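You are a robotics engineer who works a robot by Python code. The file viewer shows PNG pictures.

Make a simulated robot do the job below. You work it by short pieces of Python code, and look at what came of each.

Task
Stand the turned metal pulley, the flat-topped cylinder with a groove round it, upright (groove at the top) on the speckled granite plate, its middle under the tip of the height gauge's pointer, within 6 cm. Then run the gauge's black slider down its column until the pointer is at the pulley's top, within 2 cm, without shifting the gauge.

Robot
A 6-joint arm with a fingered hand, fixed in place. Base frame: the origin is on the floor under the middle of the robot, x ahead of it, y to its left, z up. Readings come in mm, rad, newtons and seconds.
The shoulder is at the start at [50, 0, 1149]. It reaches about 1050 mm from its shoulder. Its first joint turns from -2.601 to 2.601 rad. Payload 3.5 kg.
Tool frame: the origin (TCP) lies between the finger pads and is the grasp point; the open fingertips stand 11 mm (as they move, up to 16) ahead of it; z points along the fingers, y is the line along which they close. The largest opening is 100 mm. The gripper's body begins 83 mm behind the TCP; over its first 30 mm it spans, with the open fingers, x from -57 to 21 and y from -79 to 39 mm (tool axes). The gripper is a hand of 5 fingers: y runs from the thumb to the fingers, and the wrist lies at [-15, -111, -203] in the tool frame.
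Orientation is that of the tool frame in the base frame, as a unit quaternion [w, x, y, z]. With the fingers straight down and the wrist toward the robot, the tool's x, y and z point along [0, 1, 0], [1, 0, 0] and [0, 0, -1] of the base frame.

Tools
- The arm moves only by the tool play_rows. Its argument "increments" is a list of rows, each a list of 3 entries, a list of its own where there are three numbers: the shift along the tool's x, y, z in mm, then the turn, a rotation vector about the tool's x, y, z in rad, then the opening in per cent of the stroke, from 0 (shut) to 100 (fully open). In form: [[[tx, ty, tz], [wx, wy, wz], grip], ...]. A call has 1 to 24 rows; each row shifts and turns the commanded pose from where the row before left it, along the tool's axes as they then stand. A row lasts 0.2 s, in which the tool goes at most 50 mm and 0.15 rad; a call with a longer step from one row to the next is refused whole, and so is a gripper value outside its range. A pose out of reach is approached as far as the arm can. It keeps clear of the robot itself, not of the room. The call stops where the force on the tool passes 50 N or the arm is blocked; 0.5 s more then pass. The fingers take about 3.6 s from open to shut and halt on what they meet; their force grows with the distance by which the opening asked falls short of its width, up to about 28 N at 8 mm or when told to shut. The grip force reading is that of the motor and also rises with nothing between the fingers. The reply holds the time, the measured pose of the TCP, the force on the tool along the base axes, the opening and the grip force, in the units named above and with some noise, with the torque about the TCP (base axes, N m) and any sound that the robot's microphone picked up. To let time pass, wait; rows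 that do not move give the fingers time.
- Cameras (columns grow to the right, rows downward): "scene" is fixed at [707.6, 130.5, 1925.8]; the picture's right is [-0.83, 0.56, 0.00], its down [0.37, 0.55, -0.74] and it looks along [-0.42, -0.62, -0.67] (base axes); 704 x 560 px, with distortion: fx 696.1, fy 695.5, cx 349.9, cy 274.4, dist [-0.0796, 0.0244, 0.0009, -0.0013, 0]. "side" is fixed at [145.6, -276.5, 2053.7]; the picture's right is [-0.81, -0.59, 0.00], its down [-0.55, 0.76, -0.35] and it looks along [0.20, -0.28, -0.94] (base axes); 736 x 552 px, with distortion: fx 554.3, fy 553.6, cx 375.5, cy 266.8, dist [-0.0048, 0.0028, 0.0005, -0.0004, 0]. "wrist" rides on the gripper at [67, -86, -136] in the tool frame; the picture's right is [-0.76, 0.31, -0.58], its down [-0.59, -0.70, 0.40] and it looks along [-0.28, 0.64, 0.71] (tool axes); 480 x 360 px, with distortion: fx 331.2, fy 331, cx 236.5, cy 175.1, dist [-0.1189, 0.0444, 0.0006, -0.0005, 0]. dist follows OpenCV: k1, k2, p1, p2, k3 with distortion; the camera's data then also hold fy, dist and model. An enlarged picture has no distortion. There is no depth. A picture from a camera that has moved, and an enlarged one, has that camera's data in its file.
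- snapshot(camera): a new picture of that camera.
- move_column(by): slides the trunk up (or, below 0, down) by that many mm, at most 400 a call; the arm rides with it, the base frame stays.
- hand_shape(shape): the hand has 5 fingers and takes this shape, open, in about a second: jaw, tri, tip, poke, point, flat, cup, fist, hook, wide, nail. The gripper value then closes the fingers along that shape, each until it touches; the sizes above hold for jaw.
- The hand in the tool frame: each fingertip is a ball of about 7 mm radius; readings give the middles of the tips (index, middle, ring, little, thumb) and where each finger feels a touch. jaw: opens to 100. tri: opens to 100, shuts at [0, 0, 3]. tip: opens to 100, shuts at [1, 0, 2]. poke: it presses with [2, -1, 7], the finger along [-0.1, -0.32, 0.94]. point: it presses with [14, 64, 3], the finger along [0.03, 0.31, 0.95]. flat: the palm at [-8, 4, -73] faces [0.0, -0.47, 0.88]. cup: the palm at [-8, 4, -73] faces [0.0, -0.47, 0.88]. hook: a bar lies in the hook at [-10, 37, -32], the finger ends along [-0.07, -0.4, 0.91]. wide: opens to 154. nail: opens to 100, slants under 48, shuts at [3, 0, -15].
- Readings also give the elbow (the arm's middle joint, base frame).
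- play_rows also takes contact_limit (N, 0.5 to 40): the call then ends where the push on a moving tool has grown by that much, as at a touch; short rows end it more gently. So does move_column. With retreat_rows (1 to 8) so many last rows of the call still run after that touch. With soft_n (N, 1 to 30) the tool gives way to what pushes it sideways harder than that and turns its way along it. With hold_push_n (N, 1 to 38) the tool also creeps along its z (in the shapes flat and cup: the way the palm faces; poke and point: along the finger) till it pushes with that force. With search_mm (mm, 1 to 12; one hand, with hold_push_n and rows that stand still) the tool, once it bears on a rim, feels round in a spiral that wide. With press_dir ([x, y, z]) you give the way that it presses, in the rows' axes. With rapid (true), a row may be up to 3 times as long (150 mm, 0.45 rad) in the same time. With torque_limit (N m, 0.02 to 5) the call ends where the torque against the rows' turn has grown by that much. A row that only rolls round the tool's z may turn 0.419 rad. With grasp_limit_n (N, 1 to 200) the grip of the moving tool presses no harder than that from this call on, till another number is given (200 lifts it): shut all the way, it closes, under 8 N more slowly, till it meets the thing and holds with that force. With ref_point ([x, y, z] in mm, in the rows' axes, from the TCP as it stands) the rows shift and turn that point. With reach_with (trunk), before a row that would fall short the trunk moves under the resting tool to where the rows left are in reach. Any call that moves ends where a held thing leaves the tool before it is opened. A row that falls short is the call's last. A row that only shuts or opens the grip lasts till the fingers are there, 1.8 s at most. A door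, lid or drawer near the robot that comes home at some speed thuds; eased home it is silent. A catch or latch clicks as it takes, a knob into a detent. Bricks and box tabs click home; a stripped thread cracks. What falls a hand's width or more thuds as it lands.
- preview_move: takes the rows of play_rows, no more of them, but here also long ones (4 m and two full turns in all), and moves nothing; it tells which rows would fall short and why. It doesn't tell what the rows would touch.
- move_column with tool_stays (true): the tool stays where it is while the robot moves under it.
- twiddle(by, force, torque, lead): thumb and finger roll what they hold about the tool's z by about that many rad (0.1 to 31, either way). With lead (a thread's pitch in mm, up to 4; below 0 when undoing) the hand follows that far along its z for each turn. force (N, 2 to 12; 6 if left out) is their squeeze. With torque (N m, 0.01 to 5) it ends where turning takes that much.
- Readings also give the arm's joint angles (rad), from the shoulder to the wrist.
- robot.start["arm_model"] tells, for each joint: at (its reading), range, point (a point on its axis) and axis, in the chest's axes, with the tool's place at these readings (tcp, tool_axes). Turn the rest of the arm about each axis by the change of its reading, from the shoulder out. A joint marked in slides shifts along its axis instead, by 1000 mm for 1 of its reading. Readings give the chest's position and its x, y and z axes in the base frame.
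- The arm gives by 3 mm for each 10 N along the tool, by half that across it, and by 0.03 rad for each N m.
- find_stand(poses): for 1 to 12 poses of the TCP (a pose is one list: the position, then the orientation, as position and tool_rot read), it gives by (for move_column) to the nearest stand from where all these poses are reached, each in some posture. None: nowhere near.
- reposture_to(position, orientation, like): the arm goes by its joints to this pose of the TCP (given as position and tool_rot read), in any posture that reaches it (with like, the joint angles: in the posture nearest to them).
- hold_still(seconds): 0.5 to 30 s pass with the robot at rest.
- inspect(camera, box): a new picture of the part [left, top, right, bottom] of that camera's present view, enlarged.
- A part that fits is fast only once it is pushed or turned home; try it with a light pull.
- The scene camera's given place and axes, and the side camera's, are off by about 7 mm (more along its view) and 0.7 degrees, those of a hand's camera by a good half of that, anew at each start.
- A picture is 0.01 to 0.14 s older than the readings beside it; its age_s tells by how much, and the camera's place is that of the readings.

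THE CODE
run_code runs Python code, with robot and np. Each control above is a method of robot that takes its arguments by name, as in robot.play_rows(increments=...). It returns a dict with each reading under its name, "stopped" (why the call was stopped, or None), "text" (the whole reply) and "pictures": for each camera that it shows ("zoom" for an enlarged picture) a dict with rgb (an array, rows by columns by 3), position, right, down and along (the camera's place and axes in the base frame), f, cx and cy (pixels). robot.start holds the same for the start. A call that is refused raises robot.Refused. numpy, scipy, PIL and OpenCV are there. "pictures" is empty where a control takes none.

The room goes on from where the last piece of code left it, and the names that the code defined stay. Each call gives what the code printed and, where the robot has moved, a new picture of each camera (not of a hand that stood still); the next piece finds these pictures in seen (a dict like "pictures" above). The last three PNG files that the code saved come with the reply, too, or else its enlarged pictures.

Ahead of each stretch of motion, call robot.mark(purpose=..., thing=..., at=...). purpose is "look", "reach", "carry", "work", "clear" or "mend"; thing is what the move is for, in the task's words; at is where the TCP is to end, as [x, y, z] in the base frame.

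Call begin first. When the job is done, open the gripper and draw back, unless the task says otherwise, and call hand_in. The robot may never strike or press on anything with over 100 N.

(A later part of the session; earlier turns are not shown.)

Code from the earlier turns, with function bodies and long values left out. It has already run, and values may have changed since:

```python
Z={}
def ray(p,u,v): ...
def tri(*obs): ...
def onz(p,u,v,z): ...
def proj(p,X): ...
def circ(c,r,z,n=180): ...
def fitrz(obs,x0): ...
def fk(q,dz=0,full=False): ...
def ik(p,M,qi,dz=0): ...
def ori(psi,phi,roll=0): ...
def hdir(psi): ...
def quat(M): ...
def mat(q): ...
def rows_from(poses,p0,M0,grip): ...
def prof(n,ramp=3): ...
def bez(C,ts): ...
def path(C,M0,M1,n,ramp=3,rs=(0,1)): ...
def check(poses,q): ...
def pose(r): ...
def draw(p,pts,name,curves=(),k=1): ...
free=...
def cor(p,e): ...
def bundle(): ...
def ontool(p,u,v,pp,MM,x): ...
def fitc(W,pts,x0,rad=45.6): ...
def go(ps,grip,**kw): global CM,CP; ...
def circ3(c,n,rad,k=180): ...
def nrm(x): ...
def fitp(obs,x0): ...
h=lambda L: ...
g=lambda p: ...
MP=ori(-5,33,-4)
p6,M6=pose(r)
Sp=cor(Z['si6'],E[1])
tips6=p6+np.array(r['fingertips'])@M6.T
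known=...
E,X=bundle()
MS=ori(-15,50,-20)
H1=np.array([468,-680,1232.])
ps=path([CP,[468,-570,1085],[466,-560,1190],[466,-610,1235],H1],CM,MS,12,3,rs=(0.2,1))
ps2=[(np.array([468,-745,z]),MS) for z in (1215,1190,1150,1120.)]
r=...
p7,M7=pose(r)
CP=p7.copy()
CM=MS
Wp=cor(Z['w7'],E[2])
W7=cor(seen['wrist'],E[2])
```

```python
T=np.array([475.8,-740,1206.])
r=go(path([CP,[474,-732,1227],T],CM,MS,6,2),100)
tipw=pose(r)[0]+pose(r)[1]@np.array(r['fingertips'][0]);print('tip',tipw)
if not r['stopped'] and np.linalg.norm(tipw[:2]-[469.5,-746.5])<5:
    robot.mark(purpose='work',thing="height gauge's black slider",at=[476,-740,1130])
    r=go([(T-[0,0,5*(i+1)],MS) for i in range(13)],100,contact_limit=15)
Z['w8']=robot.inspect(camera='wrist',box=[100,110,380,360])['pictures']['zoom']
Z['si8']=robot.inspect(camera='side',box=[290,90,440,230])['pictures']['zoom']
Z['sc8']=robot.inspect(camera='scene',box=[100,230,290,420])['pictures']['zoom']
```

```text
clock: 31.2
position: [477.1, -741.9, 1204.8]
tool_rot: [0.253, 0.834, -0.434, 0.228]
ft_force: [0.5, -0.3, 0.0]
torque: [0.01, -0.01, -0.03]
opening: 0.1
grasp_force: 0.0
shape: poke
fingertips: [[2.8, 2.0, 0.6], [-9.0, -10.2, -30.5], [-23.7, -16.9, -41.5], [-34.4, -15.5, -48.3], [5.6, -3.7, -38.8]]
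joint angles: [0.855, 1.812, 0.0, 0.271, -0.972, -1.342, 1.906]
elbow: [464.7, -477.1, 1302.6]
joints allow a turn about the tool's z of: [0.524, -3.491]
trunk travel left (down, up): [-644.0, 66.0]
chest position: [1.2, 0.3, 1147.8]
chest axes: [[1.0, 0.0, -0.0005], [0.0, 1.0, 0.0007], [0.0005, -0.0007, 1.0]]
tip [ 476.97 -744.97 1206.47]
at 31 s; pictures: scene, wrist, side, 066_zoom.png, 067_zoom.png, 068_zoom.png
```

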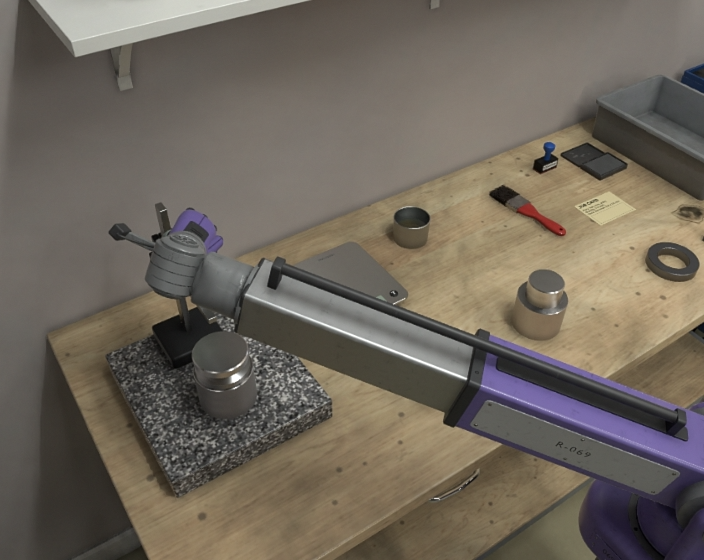

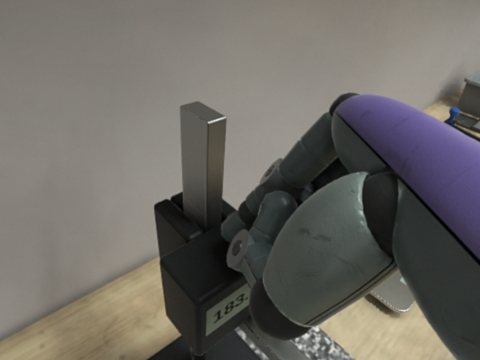

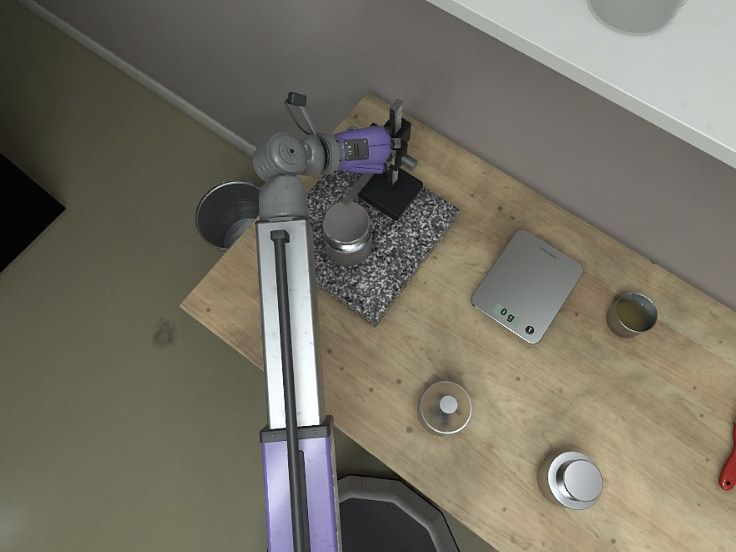

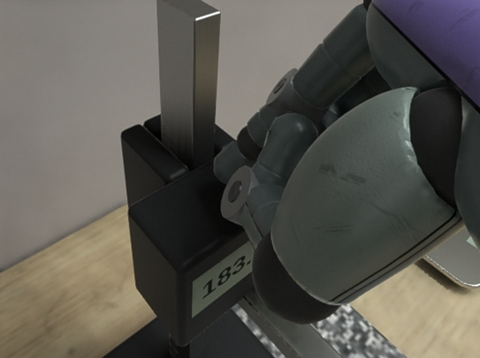

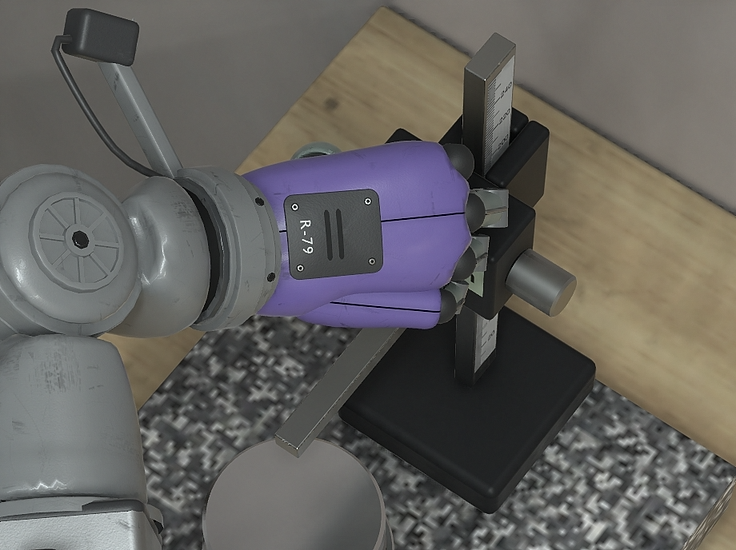

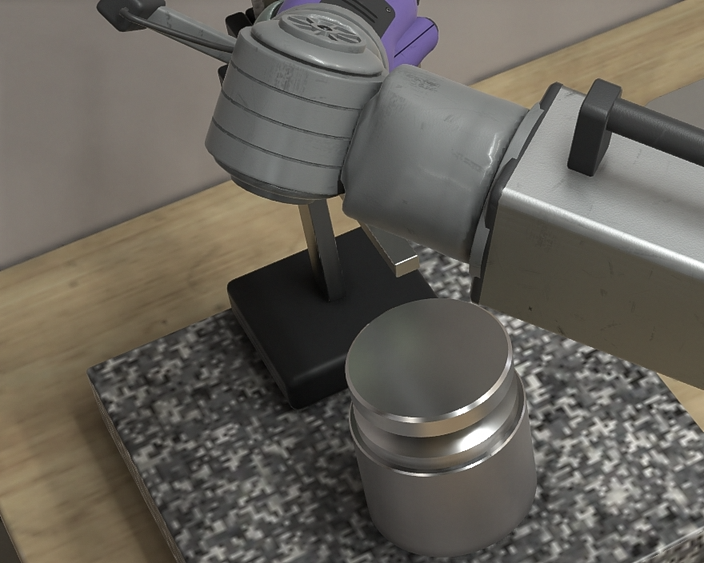

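```python
T=np.array([473.,-740,1206.])
robot.mark(purpose='work',thing="height gauge's black slider",at=[474,-741,1130])
r=go([(T-[0,0,5*(i+1)],MS) for i in range(13)],100,contact_limit=18)
print('tip',pose(r)[0]+pose(r)[1]@np.array(r['fingertips'][0]))
Z['w8']=robot.inspect(camera='wrist',box=[100,110,380,360])['pictures']['zoom']
Z['si8']=robot.inspect(camera='side',box=[290,90,440,230])['pictures']['zoom']
Z['sc8']=robot.inspect(camera='scene',box=[100,230,290,420])['pictures']['zoom']
```

```text
clock: 34.3
position: [472.9, -739.5, 1141.9]
tool_rot: [0.253, 0.834, -0.434, 0.228]
ft_force: [-0.2, 0.4, 2.3]
torque: [0.0, 0.02, -0.01]
opening: 0.1
grasp_force: 0.1
shape: poke
fingertips: [[2.8, 2.0, 0.6], [-9.0, -10.2, -30.5], [-23.7, -16.9, -41.5], [-34.4, -15.5, -48.3], [5.6, -3.7, -38.8]]
touch: [[-2.9, 3.6, 6.7], -, -, -, -]
joint angles: [0.857, 1.73, 0.0, 0.257, -0.99, -1.295, 1.976]
elbow: [463.3, -474.1, 1248.7]
joints allow a turn about the tool's z of: [0.873, -1.396]
trunk travel left (down, up): [-644.0, 66.0]
chest position: [1.0, 0.6, 1147.8]
chest axes: [[1.0, 0.0, -0.0003], [0.0, 1.0, 0.0004], [0.0003, -0.0004, 1.0]]
tip [ 472.77 -742.57 1143.57]
at 34 s; pictures: scene, wrist, side, 071_zoom.png, 072_zoom.png, 073_zoom.png
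```

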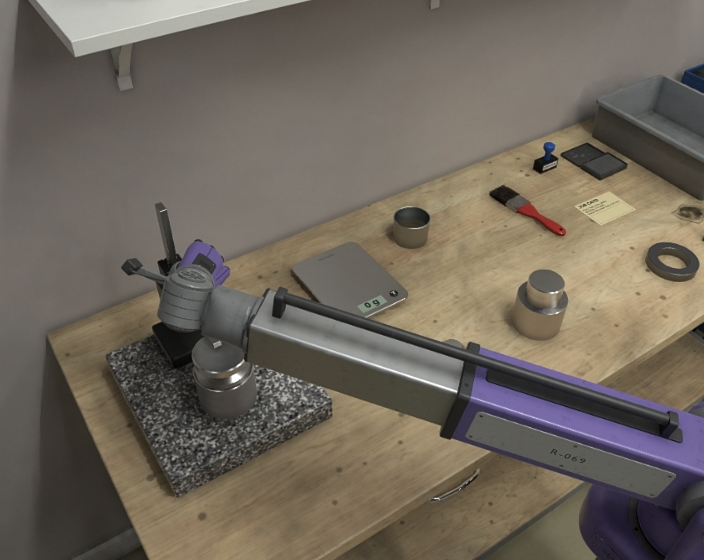

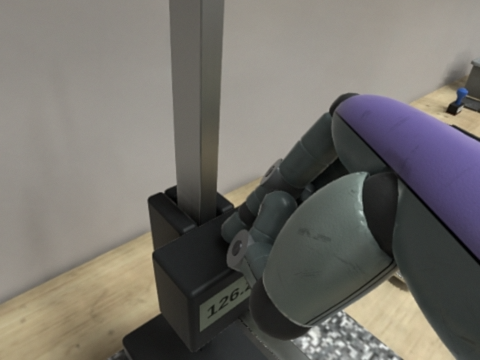

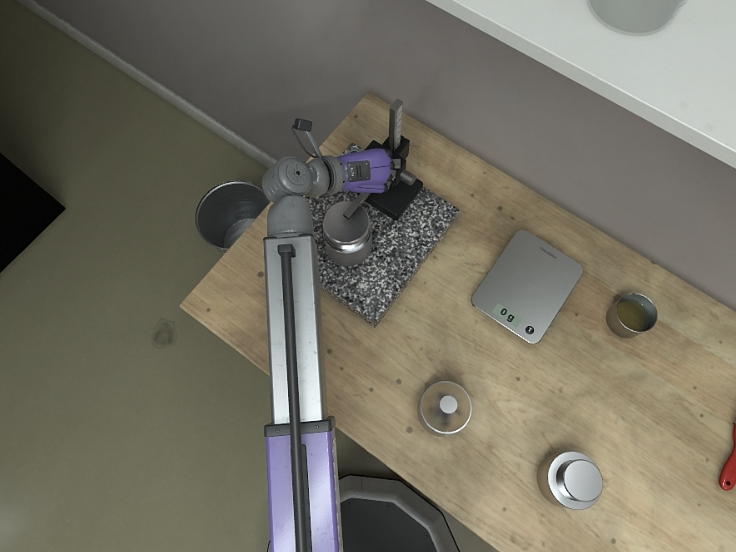

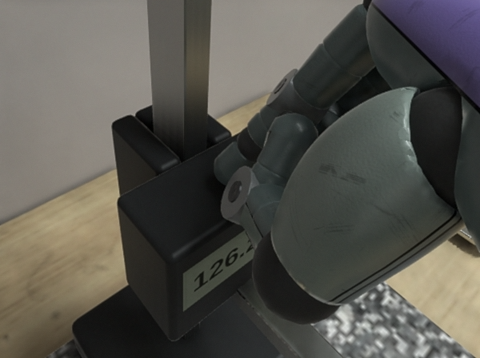

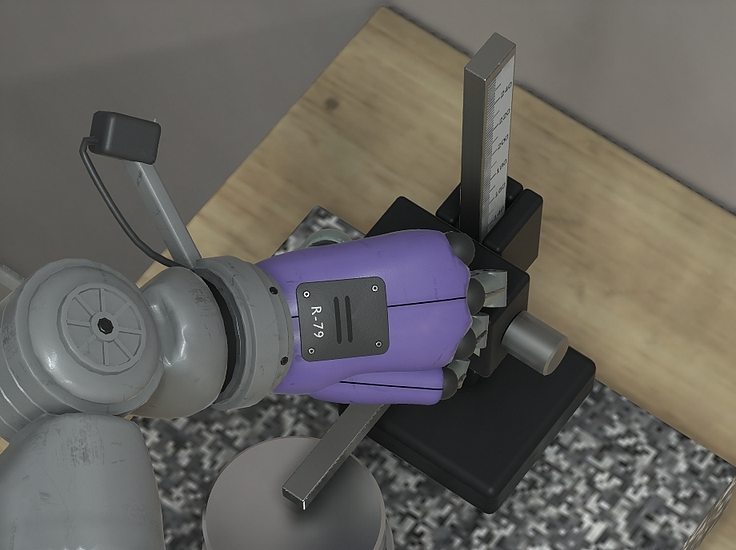

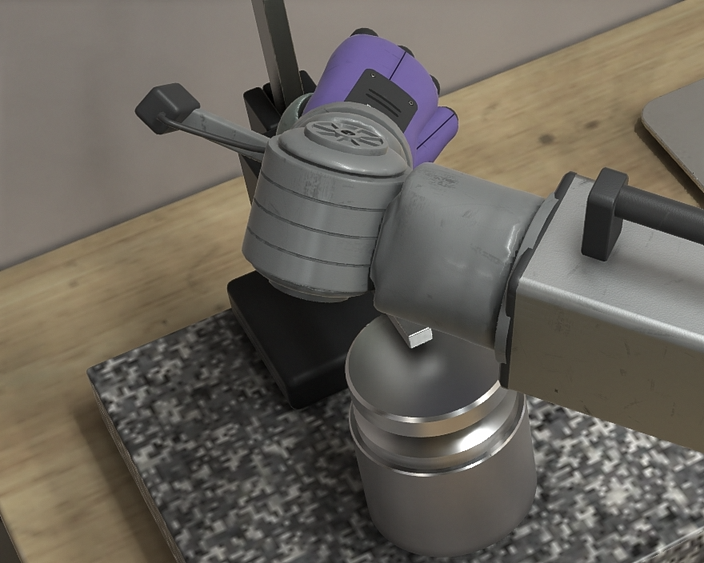

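```python
Sp=cor(Z['si8'],E[1]);Cp=cor(Z['sc8'],E[0])
tb=tri((Sp,293.5,502),(Cp,422,343.5));tt_=tri((Sp,293,495),(Cp,420.5,333));print(tb,tt_)
Z['si9']=robot.inspect(camera='side',box=[300,180,400,275])['pictures']['zoom']
top=tri((Sp,293,513),(Cp,429,357.5));print(top)
gap=tb[0][2]-top[0][2];print('gap',gap)
d=float(np.clip(gap,9,12))
C0=CP.copy()
r=go([(C0-[0,0,d*f],MS) for f in (.22,.44,.62,.77,.89,1)],100,contact_limit=4)
Z['w8']=robot.inspect(camera='wrist',box=[140,220,320,360])['pictures']['zoom']
Z['sc9']=robot.inspect(camera='scene',box=[160,310,280,420])['pictures']['zoom']
```

```text
(array([ 470.63, -618.08, 1076.46]), [0.4, 0.4]) (array([ 470.34, -618.05, 1084.91]), [0.4, 0.4])
(array([ 469.64, -615.61, 1067.15]), [1.3, 1.3])
gap 9.311088165417004
clock: 36.3
position: [474.1, -739.4, 1134.5]
tool_rot: [0.253, 0.834, -0.434, 0.228]
ft_force: [0.7, -0.6, 0.5]
torque: [-0.02, 0.0, 0.0]
opening: 0.1
grasp_force: 0.0
shape: poke
fingertips: [[2.8, 2.0, 0.6], [-9.0, -10.2, -30.5], [-23.7, -16.9, -41.5], [-34.4, -15.5, -48.3], [5.6, -3.7, -38.8]]
touch: [[-2.0, 4.3, 6.6], -, -, -, -]
joint angles: [0.857, 1.719, 0.0, 0.255, -0.991, -1.288, 1.984]
elbow: [461.5, -474.0, 1242.7]
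joints allow a turn about the tool's z of: [0.873, -1.396]
trunk travel left (down, up): [-644.0, 66.0]
chest position: [1.2, 0.3, 1147.7]
chest axes: [[1.0, 0.0, -0.0004], [0.0, 1.0, 0.0007], [0.0004, -0.0007, 1.0]]
stopped in row 6: the force on the tool changed by as much as was asked; the commanded pose now lies on the row's line, as far along as the tool got
at 36 s; pictures: scene, wrist, side, 075_zoom.png, 077_zoom.png, 078_zoom.png
```

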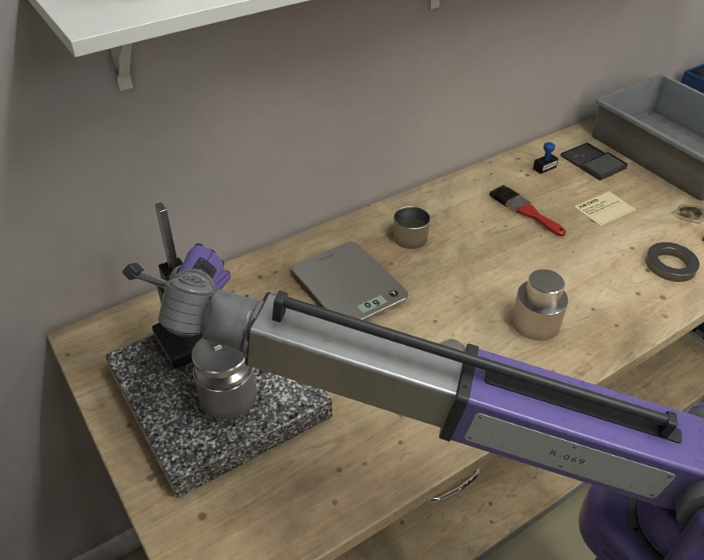

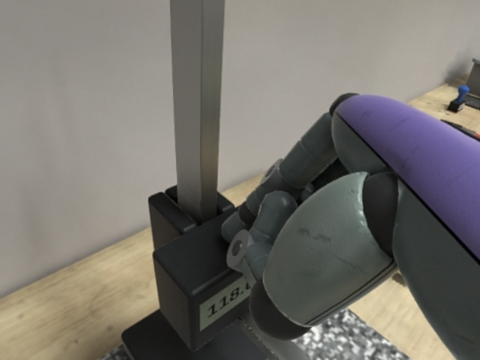

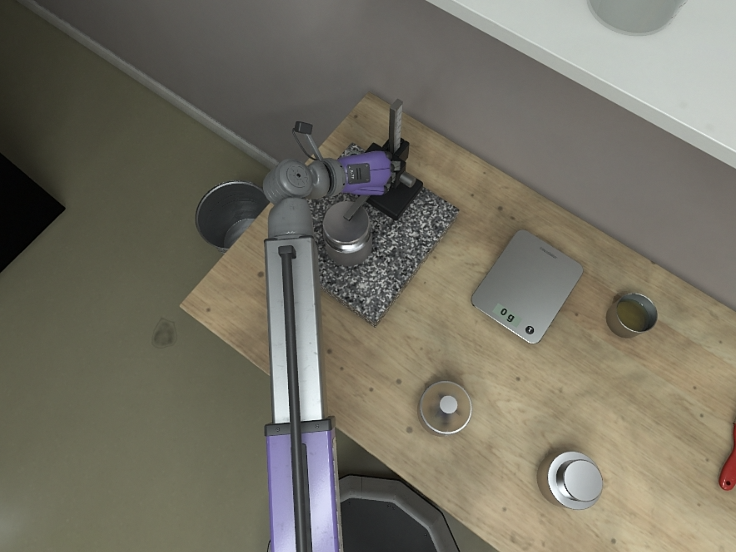

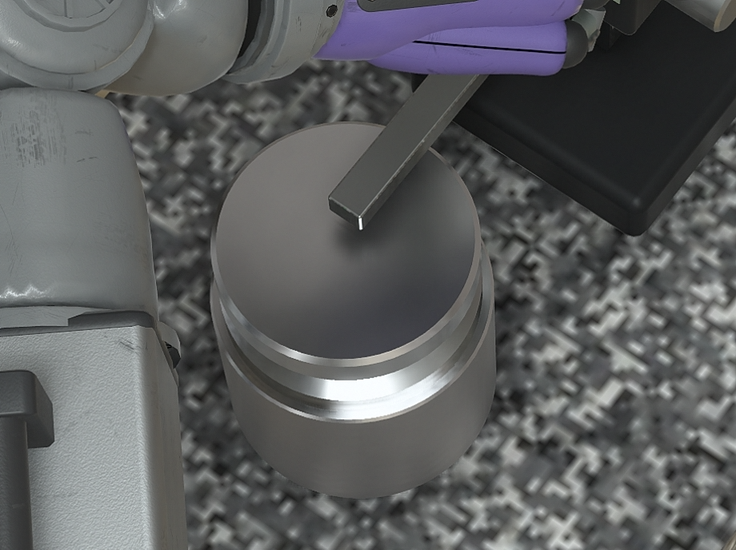

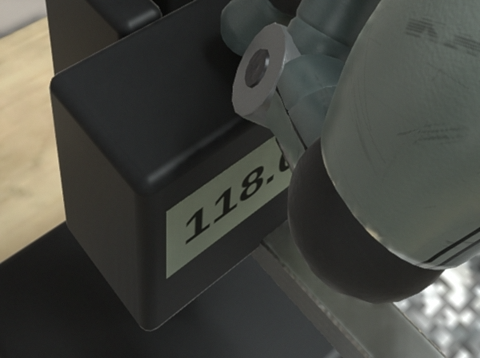

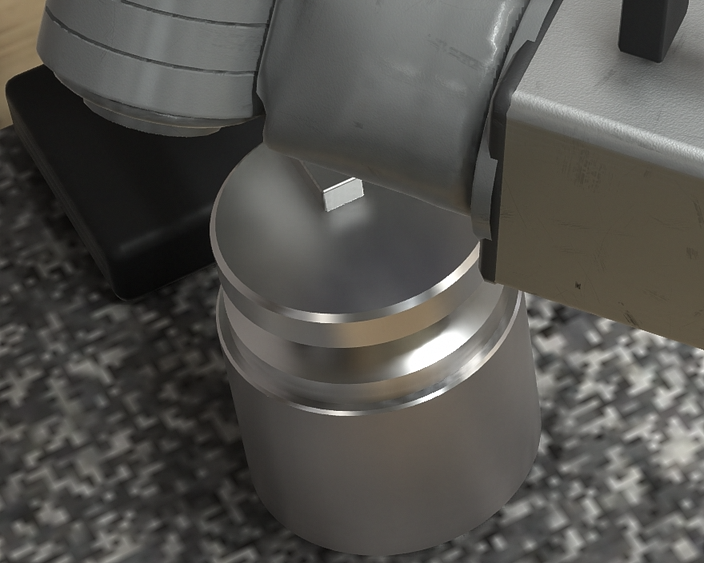

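```python
END=np.array([520,-540,1235.]);CM=MS
robot.mark(purpose='clear',thing="height gauge's black slider",at=[float(v) for v in END])
r=go(path([CP,CP+[0,0,45],[485,-680,1225],END],CM,MS,10,3),100)
r=robot.hand_shape(shape='jaw');print(r['text'])
F1=robot.inspect(camera='scene',box=[100,180,300,400])['pictures']['zoom']
F2=robot.inspect(camera='side',box=[310,80,470,240])['pictures']['zoom']
F3=robot.inspect(camera='wrist',box=[0,100,300,360])['pictures']['zoom']
```

```text
clock: 38.7
position: [521.5, -542.3, 1234.3]
tool_rot: [0.253, 0.834, -0.434, 0.229]
ft_force: [0.1, 0.7, 0.4]
torque: [-0.01, 0.02, -0.02]
opening: 0.1
grasp_force: 0.0
shape: poke
fingertips: [[2.8, 2.0, 0.6], [-9.0, -10.2, -30.5], [-23.7, -16.9, -41.5], [-34.4, -15.5, -48.3], [5.6, -3.7, -38.8]]
joint angles: [0.593, 1.89, 0.0, 0.183, -1.052, -1.595, 1.974]
elbow: [493.2, -297.9, 1325.0]
joints allow a turn about the tool's z of: [1.222, -4.712]
trunk travel left (down, up): [-644.0, 66.0]
chest position: [1.4, 0.9, 1147.8]
chest axes: [[1.0, 0.0, -0.0006], [0.0, 1.0, 0.0002], [0.0006, -0.0002, 1.0]]
clock: 39.6
position: [521.4, -542.7, 1234.2]
tool_rot: [0.253, 0.834, -0.433, 0.228]
ft_force: [0.7, 1.3, -0.2]
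torque: [-0.01, 0.0, -0.01]
opening: 95.8
grasp_force: 0.1
shape: jaw
fingertips: [[6.0, 53.5, -0.1], [-11.0, 49.7, 3.9], [-27.0, 49.8, 3.1], [-43.8, 43.8, -15.1], [1.6, -53.7, 3.6]]
joint angles: [0.593, 1.89, 0.0, 0.183, -1.052, -1.595, 1.972]
elbow: [493.2, -297.9, 1325.0]
trunk travel left (down, up): [-644.0, 66.0]
chest position: [1.4, 0.8, 1147.8]
chest axes: [[1.0, 0.0, -0.0006], [0.0, 1.0, 0.0003], [0.0006, -0.0003, 1.0]]
at 40 s; pictures: scene, wrist, side, 082_zoom.png, 083_zoom.png, 084_zoom.png
```

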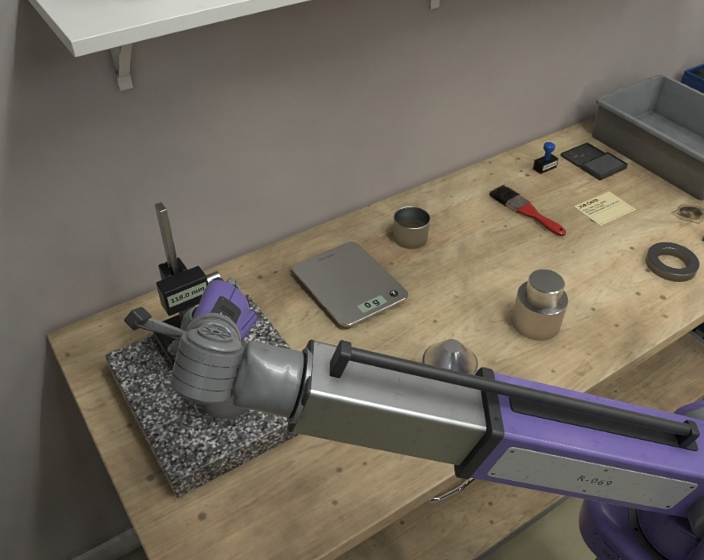

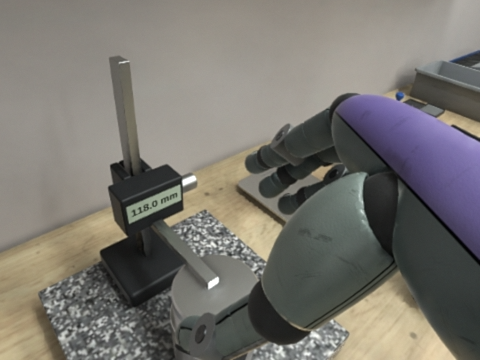

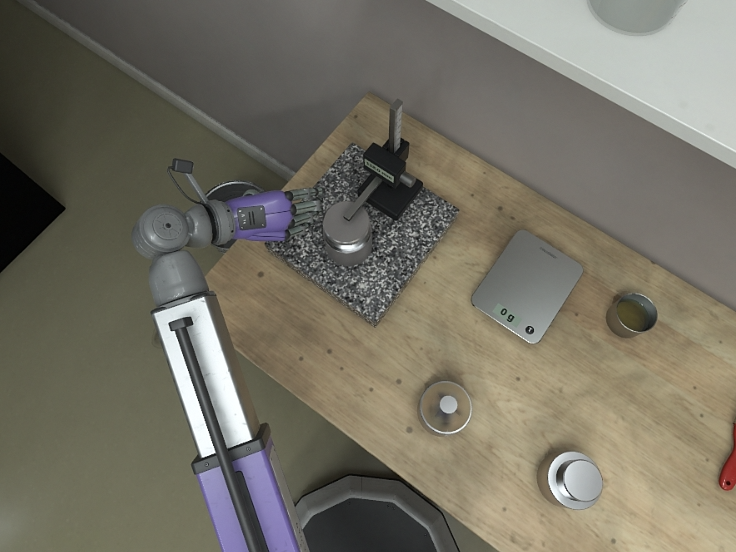

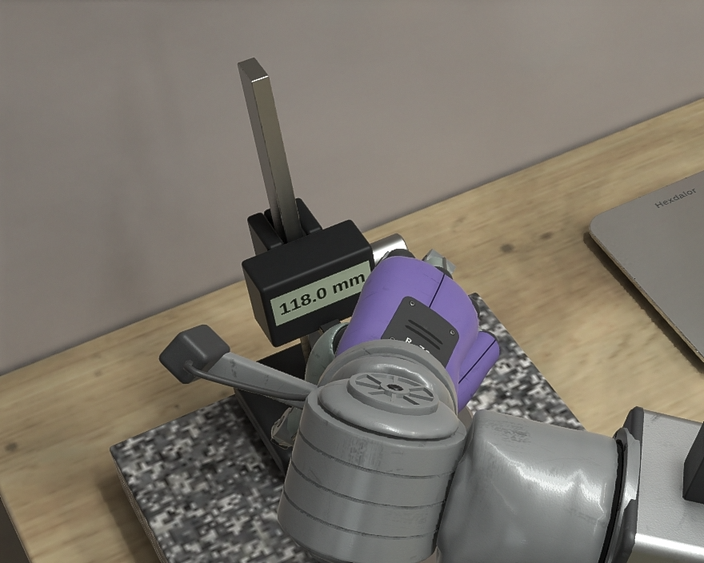

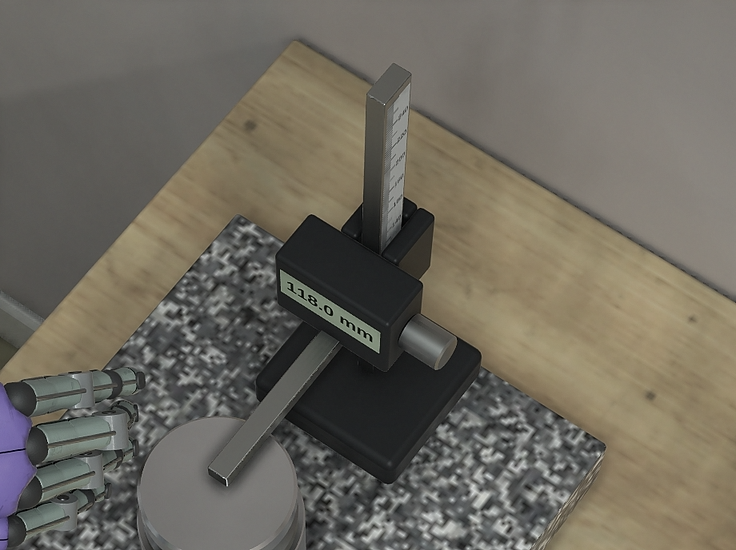

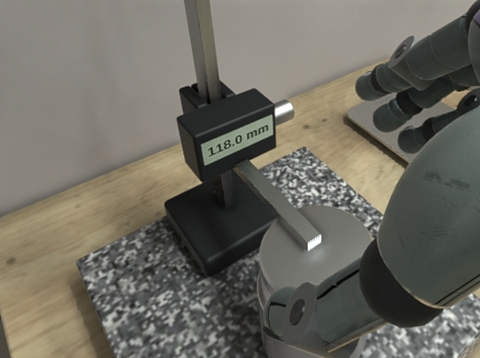

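Request:
hand_in()

```text
Handed in.
```

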